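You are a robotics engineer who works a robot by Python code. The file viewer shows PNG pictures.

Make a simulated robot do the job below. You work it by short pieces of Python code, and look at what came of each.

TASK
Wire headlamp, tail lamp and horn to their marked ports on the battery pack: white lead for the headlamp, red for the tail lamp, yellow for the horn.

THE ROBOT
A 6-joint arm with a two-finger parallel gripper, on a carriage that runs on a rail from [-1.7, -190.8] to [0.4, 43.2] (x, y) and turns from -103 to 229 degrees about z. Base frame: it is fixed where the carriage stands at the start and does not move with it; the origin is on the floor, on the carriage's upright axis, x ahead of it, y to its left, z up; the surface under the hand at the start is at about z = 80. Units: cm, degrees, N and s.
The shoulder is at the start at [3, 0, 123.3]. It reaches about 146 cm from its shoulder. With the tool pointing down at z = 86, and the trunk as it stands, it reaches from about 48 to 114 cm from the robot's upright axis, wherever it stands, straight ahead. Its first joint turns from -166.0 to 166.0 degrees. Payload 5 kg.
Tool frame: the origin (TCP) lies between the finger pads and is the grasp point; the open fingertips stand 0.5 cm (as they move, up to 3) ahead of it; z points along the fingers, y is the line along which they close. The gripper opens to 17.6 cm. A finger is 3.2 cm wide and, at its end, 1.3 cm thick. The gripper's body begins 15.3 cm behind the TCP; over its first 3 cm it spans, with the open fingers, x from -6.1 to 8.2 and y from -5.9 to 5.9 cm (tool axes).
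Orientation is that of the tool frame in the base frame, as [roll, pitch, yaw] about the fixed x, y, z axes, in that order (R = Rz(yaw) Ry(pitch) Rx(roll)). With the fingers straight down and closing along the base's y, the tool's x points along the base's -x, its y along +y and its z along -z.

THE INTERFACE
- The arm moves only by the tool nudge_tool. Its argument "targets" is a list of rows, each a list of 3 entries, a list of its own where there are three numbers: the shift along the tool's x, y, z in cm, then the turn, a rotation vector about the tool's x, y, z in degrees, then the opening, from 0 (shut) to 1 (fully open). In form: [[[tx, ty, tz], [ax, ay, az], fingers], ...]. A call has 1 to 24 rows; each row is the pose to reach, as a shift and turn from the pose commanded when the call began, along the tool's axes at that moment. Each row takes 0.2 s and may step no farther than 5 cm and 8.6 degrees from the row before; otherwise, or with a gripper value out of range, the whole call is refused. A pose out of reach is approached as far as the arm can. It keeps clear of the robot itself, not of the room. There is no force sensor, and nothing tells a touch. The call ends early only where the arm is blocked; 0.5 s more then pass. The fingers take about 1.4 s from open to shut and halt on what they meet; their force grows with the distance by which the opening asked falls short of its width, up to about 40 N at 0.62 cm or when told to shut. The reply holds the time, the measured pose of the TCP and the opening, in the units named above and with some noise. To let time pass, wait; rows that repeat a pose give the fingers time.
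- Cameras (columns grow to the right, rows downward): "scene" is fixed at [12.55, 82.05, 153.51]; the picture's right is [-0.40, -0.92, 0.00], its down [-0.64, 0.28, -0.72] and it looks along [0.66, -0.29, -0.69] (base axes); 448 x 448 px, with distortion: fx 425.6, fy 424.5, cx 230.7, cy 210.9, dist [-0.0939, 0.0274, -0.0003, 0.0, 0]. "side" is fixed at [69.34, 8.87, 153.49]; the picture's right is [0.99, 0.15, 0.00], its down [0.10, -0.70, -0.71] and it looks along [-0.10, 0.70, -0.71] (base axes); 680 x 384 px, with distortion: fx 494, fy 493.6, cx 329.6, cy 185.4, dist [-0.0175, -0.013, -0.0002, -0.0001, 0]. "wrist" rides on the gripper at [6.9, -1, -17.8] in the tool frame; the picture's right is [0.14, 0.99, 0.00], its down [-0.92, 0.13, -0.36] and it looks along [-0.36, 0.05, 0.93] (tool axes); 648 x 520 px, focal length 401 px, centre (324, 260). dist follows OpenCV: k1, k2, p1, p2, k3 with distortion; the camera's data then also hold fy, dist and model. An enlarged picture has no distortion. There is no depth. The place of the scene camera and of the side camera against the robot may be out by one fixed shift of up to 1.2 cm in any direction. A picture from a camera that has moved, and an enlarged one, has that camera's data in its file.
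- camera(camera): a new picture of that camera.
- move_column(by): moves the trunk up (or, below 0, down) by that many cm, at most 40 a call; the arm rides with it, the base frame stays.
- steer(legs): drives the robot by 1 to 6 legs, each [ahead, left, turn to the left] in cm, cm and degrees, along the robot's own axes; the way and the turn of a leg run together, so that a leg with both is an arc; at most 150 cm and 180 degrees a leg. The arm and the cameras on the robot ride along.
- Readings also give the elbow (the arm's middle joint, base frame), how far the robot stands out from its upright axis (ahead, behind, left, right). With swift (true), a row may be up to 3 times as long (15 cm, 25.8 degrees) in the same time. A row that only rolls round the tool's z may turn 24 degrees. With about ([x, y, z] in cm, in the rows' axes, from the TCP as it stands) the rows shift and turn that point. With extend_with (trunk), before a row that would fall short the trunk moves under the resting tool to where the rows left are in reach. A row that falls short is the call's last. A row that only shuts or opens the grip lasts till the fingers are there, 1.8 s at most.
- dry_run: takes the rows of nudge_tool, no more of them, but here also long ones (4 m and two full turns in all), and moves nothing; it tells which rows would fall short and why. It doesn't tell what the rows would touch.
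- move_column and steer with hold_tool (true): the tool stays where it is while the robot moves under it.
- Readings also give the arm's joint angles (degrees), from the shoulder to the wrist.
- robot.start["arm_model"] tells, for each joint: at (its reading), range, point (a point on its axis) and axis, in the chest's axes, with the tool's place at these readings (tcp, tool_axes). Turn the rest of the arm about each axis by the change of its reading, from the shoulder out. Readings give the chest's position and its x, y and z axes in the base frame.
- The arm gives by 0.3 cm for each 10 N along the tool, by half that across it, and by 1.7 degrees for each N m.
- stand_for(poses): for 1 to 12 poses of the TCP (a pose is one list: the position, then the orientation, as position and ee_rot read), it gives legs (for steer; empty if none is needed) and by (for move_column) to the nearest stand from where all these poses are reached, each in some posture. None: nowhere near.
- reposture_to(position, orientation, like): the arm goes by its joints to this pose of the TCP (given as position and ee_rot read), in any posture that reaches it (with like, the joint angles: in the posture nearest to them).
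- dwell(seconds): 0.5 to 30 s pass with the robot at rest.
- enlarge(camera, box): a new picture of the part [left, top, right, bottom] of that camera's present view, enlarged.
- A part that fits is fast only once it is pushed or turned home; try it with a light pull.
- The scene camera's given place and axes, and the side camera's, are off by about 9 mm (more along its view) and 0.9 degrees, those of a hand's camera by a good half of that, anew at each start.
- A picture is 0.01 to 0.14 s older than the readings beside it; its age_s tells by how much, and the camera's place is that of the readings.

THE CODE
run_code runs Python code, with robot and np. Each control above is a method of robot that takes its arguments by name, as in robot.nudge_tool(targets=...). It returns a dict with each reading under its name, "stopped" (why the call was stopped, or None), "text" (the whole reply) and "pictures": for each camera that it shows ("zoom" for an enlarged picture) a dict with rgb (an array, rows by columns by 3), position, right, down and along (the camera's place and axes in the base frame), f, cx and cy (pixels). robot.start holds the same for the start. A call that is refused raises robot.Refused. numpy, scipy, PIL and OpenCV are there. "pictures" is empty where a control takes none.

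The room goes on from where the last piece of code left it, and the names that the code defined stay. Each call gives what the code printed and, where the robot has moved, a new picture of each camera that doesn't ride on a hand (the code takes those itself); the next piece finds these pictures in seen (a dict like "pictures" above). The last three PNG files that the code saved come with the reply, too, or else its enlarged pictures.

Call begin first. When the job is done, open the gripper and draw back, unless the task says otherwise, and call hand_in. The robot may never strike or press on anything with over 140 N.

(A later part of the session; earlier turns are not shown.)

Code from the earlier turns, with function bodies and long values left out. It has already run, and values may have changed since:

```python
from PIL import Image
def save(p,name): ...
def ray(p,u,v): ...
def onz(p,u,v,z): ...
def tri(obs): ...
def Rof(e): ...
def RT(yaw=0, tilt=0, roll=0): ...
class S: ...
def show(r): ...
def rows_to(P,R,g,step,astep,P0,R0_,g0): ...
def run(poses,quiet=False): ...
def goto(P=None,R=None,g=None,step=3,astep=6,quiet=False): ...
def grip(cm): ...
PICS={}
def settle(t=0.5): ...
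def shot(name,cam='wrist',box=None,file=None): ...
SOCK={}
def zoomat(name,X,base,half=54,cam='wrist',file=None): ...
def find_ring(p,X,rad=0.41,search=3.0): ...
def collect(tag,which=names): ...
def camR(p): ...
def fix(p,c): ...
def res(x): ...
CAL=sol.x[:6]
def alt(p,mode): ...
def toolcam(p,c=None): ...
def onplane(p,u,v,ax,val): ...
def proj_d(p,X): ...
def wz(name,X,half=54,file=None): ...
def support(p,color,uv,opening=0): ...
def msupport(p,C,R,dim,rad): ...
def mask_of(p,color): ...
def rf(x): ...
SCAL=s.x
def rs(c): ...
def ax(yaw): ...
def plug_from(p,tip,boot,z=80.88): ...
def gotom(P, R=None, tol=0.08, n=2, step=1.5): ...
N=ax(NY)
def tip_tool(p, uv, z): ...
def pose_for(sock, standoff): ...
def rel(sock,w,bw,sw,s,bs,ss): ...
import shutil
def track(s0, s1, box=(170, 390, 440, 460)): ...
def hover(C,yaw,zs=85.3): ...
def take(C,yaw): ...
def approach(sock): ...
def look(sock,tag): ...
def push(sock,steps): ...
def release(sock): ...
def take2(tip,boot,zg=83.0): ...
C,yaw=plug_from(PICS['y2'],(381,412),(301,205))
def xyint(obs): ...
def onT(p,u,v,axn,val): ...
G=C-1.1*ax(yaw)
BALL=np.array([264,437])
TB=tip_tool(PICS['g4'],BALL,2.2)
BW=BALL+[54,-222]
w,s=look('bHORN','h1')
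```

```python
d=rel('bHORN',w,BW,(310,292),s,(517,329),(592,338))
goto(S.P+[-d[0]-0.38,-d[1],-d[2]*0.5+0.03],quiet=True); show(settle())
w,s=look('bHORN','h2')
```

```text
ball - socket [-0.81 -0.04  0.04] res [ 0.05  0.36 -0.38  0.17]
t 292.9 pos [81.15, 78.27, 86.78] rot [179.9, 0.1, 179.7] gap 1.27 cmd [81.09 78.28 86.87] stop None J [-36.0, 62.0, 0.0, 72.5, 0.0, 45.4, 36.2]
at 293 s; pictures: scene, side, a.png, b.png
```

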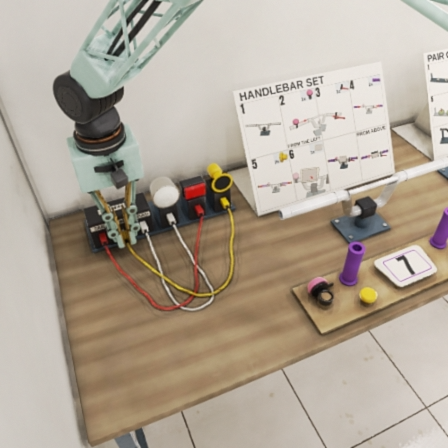

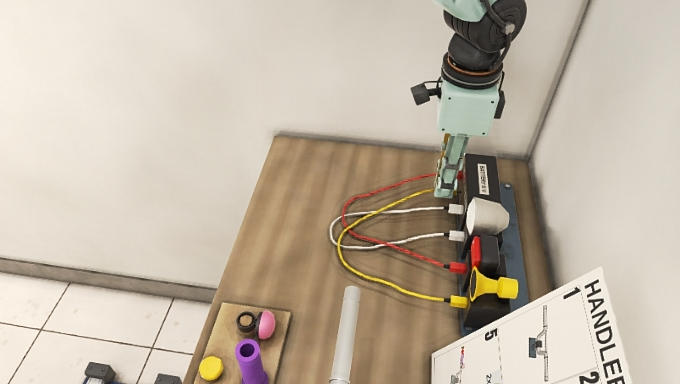

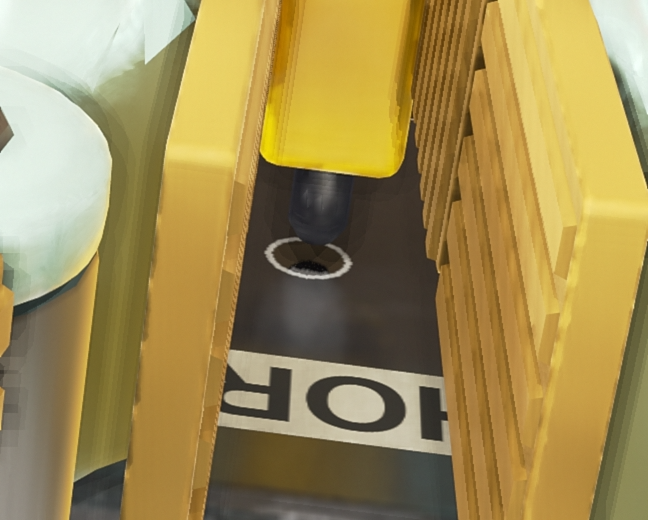

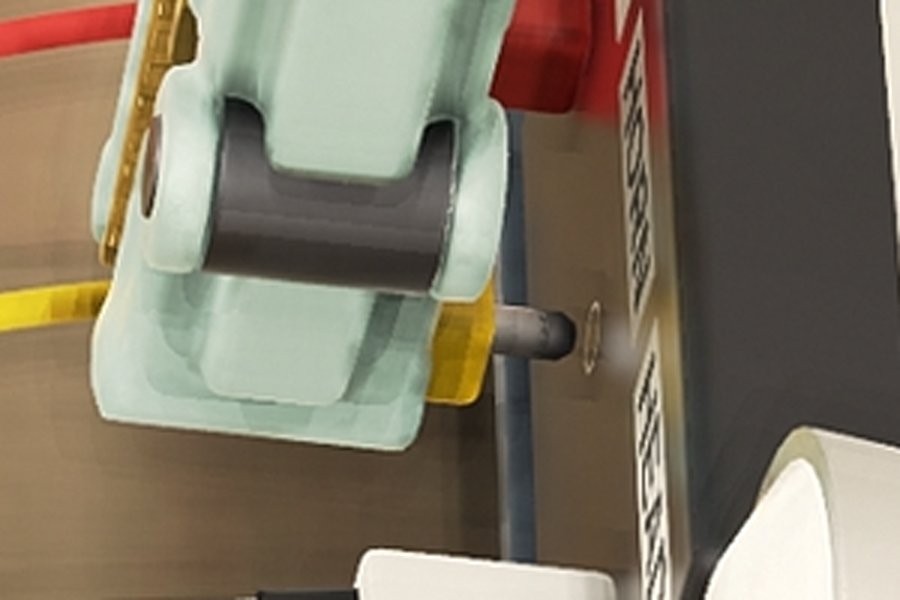

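```python
d=rel('bHORN',w,BW,(308.5,258),s,(553,334.5),(592,338))
d0=d.copy(); s0=s; bx=(100,335,245,435)
goto(S.P+[0,-d[1],-d[2]*0.8],quiet=True)
w,s=push('bHORN',[0.6]); shutil.copy('a.png','c.png')
w,s=push('bHORN',[0.3])
```

```text
ball - socket [-0.41  0.03 -0.05] res [ 0.06  0.48 -0.51  0.22]
cmd depth 0.19 seen depth 0.09 (48, 2, 0.99) [81.61, 78.16, 86.91] [180.0, 0.0, 179.8] 1.27
cmd depth 0.49 seen depth 0.26 (64, 2, 0.99) [81.82, 78.19, 86.86] [-179.9, -0.2, 179.7] 1.27
at 296 s; pictures: scene, side, c.png, a.png, b.png
```

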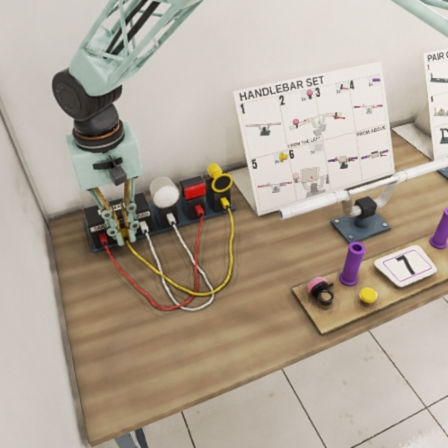

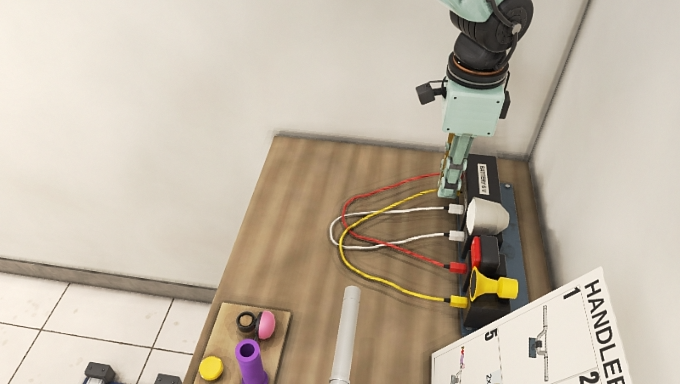

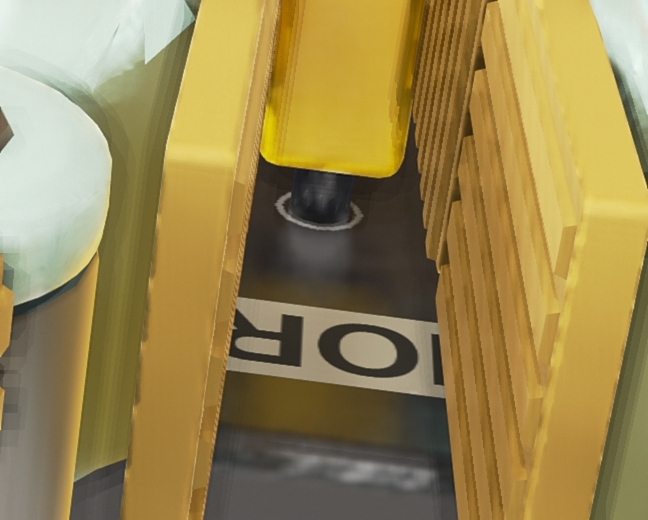

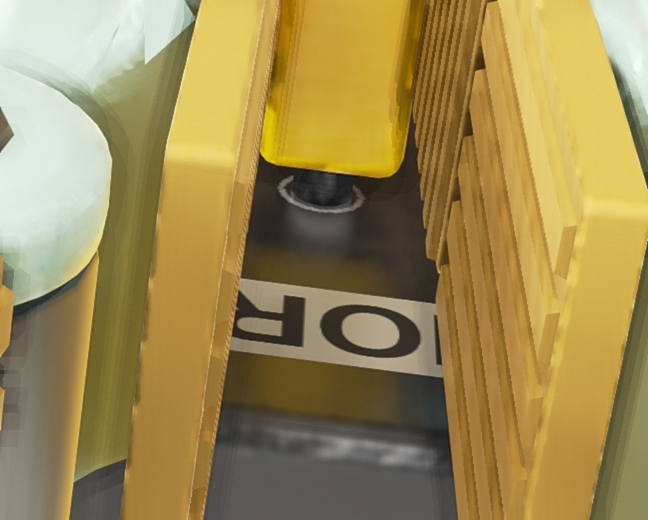

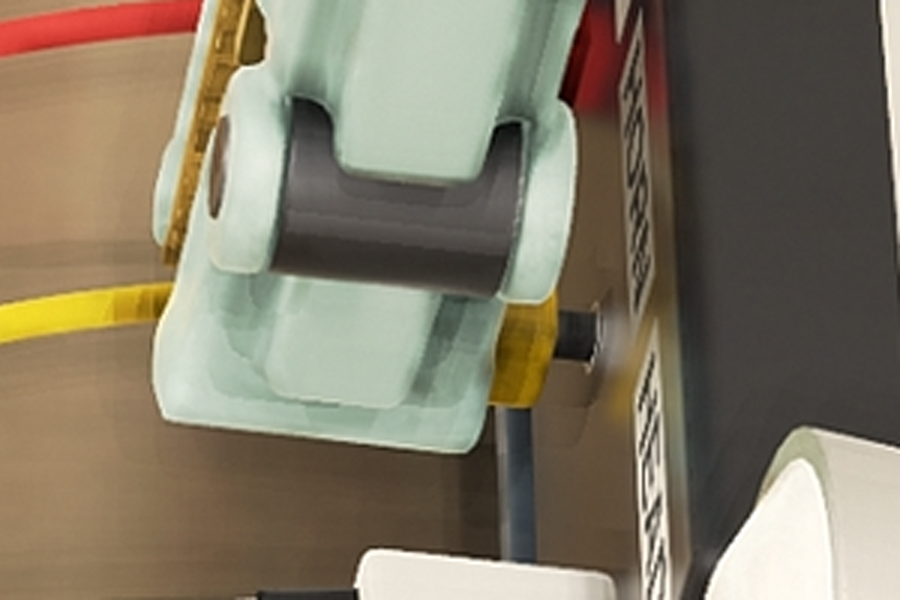

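```python
w,s=push('bHORN',[0.3,0.24,0.15,-0.45,-0.2])
```

```text
cmd depth 0.79 seen depth 0.53 (90, 5, 0.98) [81.95, 78.2, 86.91] [180.0, -0.3, 179.6] 1.27
cmd depth 1.03 seen depth 0.74 (110, 7, 0.98) [82.36, 78.18, 86.85] [-179.9, -0.3, 179.6] 1.27
cmd depth 1.18 seen depth 0.76 (111, 6, 0.98) [82.37, 78.19, 86.86] [-179.8, -0.5, 179.5] 1.27
cmd depth 0.73 seen depth 0.73 (109, 8, 0.98) [82.35, 78.17, 86.84] [180.0, -0.1, 179.6] 1.27
cmd depth 0.53 seen depth 0.73 (109, 9, 0.98) [82.34, 78.17, 86.83] [179.9, 0.2, 179.6] 1.27
at 301 s; pictures: scene, side, a.png, b.png
```

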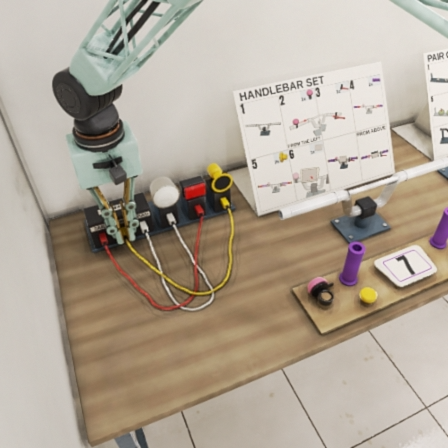

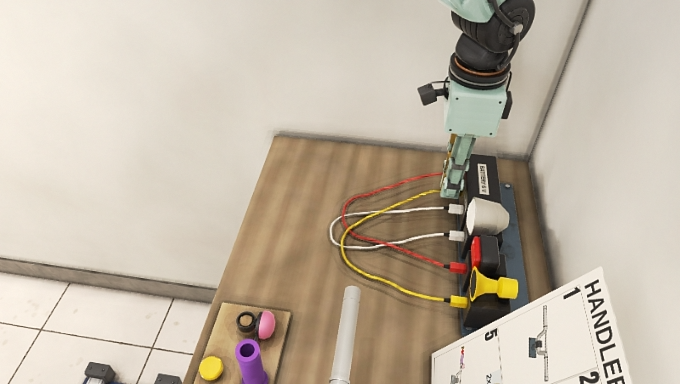

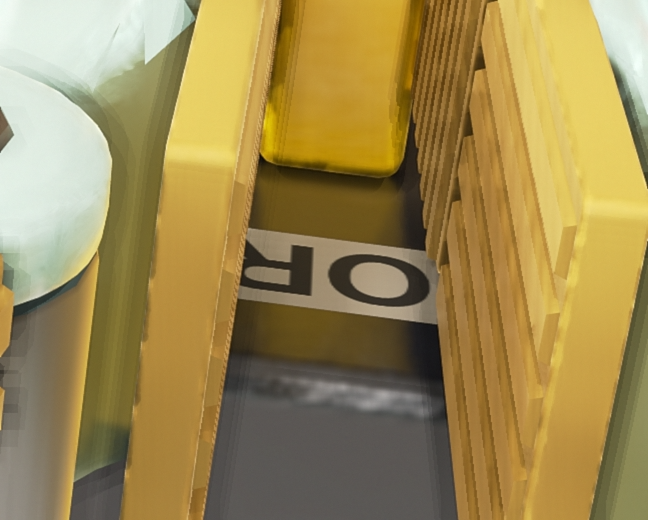

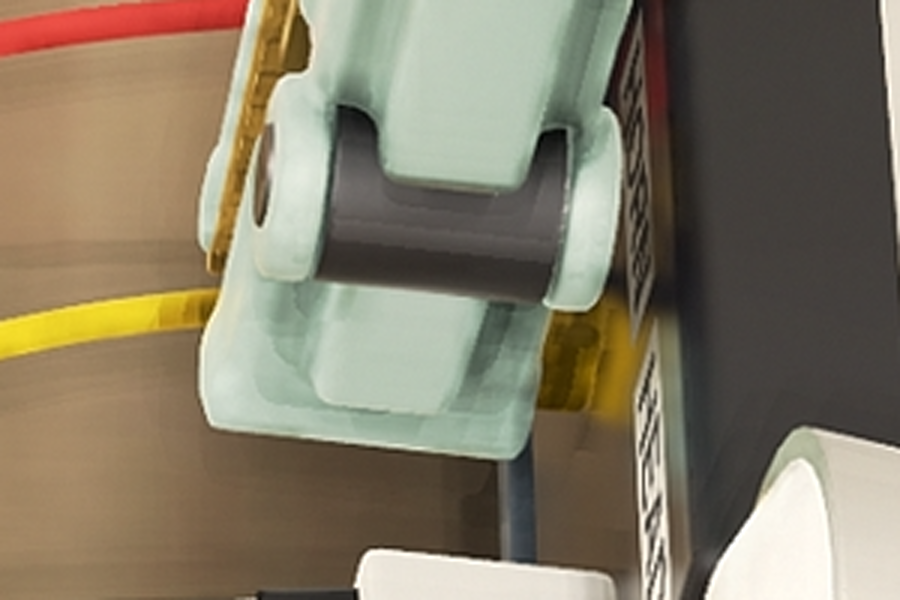

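```python
w,s=push('bHORN',[0.6,-0.3])
release('bHORN')
goto([80,74,100],quiet=True); goto([86,69,104],RT(0,0),g=1.0,quiet=True); show(settle(2))
b=fix(shot('V0'),CAL)
zoomat('V1',SOCK['bHORN']-N*1.5,b,95,file='a.png')
zoomat('V2',SOCK['tail']-N*1.5,b,115,file='b.png')
goto([66,69,108],quiet=True); show(settle(2))
shot('V3','side',[400,160,530,320],'c.png');
```

```text
cmd depth 1.13 seen depth 0.77 (112, 7, 0.98) [82.37, 78.17, 86.86] [-179.9, -0.4, 179.7] 1.27
cmd depth 0.83 seen depth 0.77 (112, 9, 0.98) [82.35, 78.16, 86.85] [179.9, -0.2, 179.7] 1.27
t 312.1 pos [86.08, 69.13, 103.94] rot [-179.8, 0.0, 179.9] gap 17.56 cmd [ 86.  69. 104.] stop None J [-29.8, 52.1, 0.0, 71.7, -0.1, 56.4, 30.0]
t 315.9 pos [65.97, 69.1, 107.89] rot [-179.8, -0.1, 179.9] gap 17.56 cmd [ 66.  69. 108.] stop None J [-37.2, 37.5, 0.0, 98.9, -0.1, 43.8, 37.3]
at 316 s; pictures: scene, side, a.png, b.png, c.png
```

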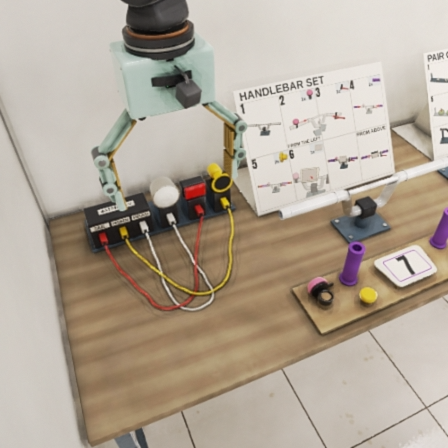

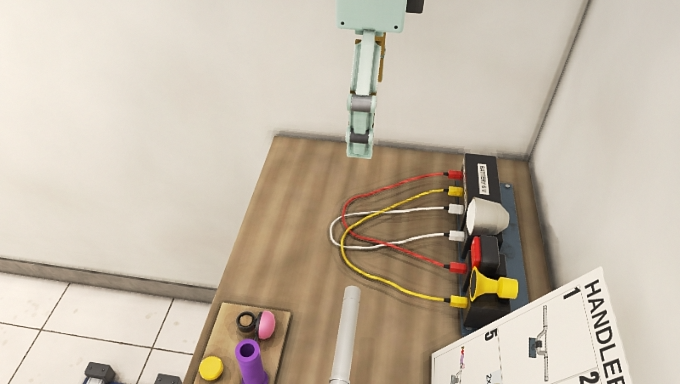

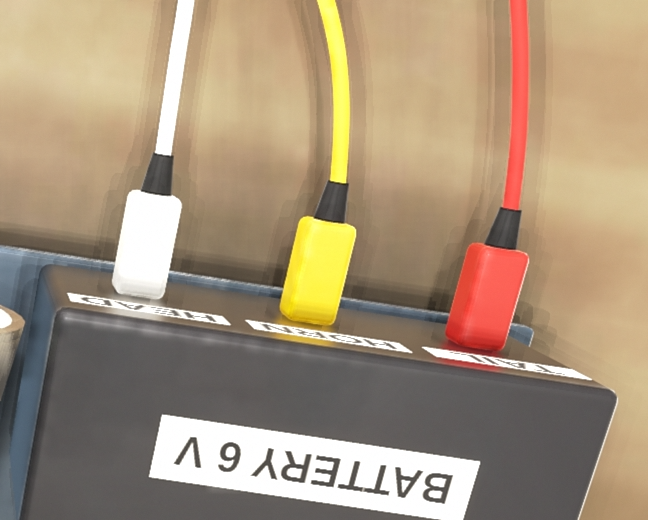

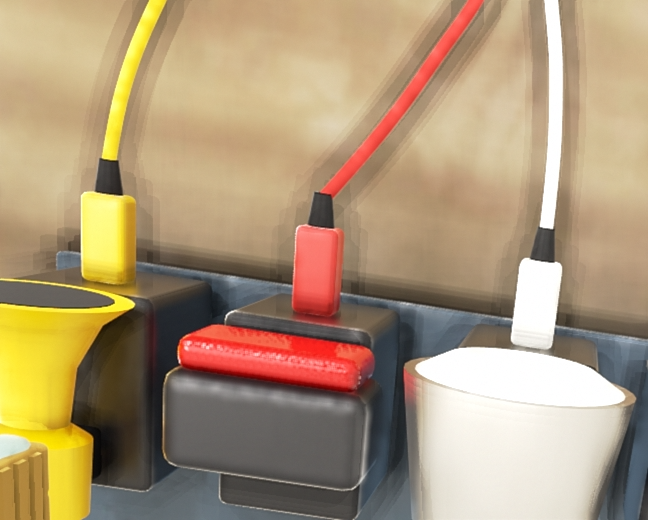

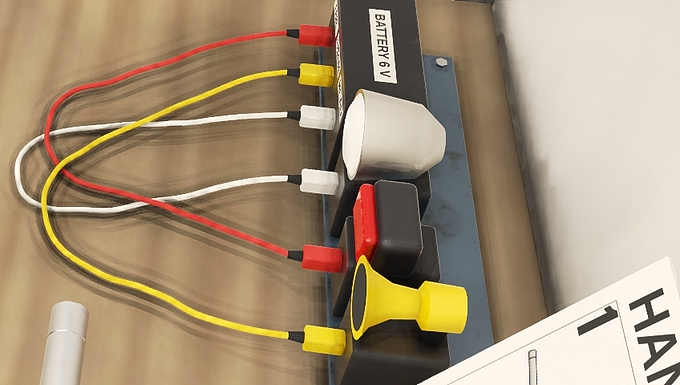

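```python
V1=fix(PICS['V1'],CAL);V2=fix(PICS['V2'],CAL);V3=fix(PICS['V3'],SCAL)
for n,p,uv,sv in [('bHEAD',V1,(163,154),(288,115)),('bHORN',V1,(338,182),(287,73)),('bTAIL',V1,(511,209),(286,33)),('horn',V2,(109,159),(289,335)),('tail',V2,(323,193),(288,254)),('head',V2,(546,229),(288,179))]:
    X,e=tri([(p,*uv),(V3,*sv)]); print(n,X-SOCK[n],e, 'side only',onplane(V3,*sv,1,SOCK[n][1])-SOCK[n])
goto([60,66,112],quiet=True); show(settle(8))
p=shot('V4','side',[400,160,530,320],'a.png')
print('change',np.abs(p['rgb'].astype(int)-PICS['V3']['rgb'].astype(int))[:,250:].mean())
a=robot.start['pictures']['scene']['rgb']; b=shot('x','scene')['rgb']
Image.fromarray(np.hstack([a,b])).save('b.png')
shot('x','scene',[70,160,260,330],'c.png');
```

```text
bHEAD [-3.49 -0.1   0.02] [0.012, 0.012] side only [-3.46  0.   -0.09]
bHORN [-3.51 -0.04 -0.08] [0.015, 0.015] side only [-3.52  0.   -0.12]
bTAIL [-3.55 -0.01 -0.08] [0.043, 0.043] side only [-3.59  0.   -0.07]
horn [-3.53 -0.08  0.2 ] [0.024, 0.024] side only [-3.53  0.    0.08]
tail [-3.53 -0.1   0.19] [0.045, 0.045] side only [-3.55  0.    0.06]
head [-3.49 -0.13  0.03] [0.03, 0.03] side only [-3.49  0.   -0.12]
t 324.9 pos [59.99, 66.16, 111.97] rot [-179.8, 0.0, 179.8] gap 17.56 cmd [ 60.  66. 112.] stop None J [-38.0, 30.8, 0.0, 106.7, -0.1, 42.8, 38.2]
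change 1.560410752038659
at 325 s; pictures: scene, side, a.png, b.png, c.png
```

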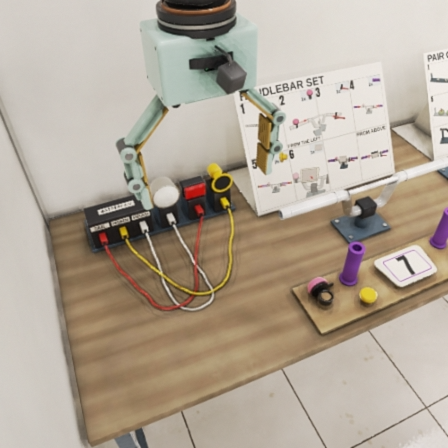

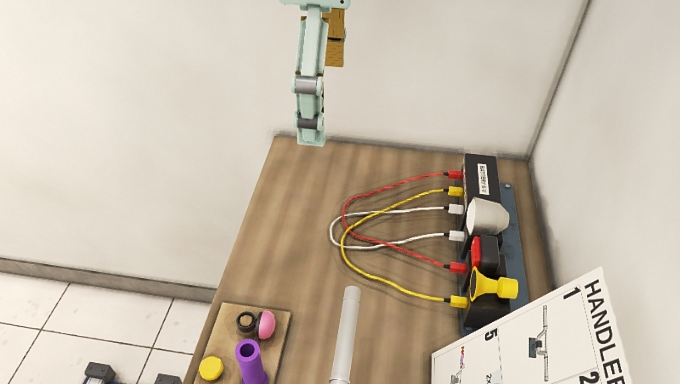

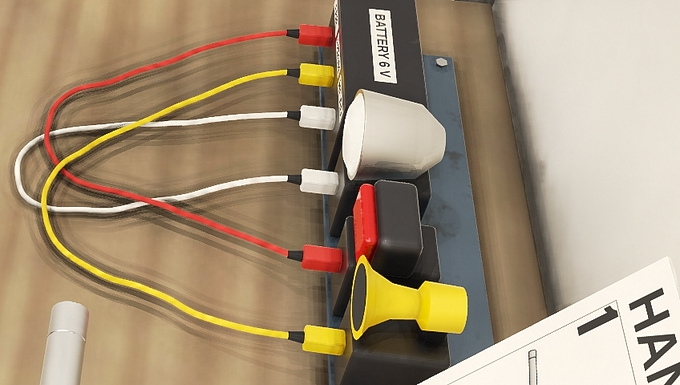

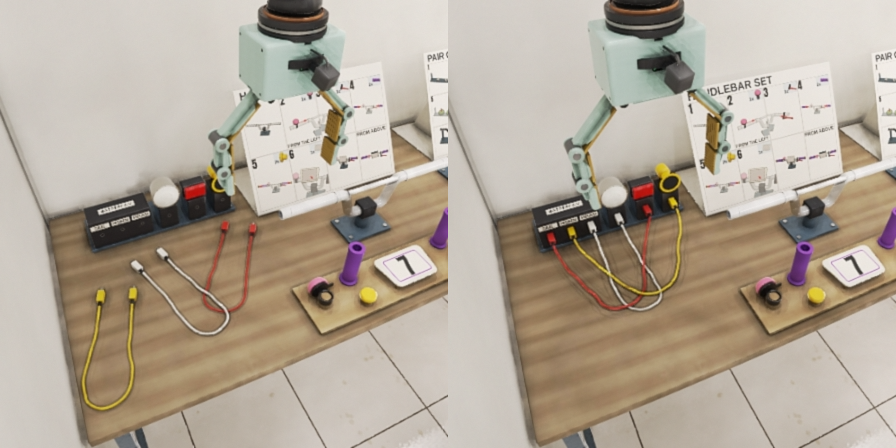

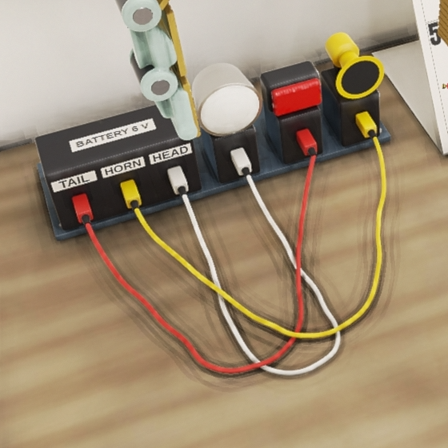

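Request:
hand_in()

```text
Handed in.
```

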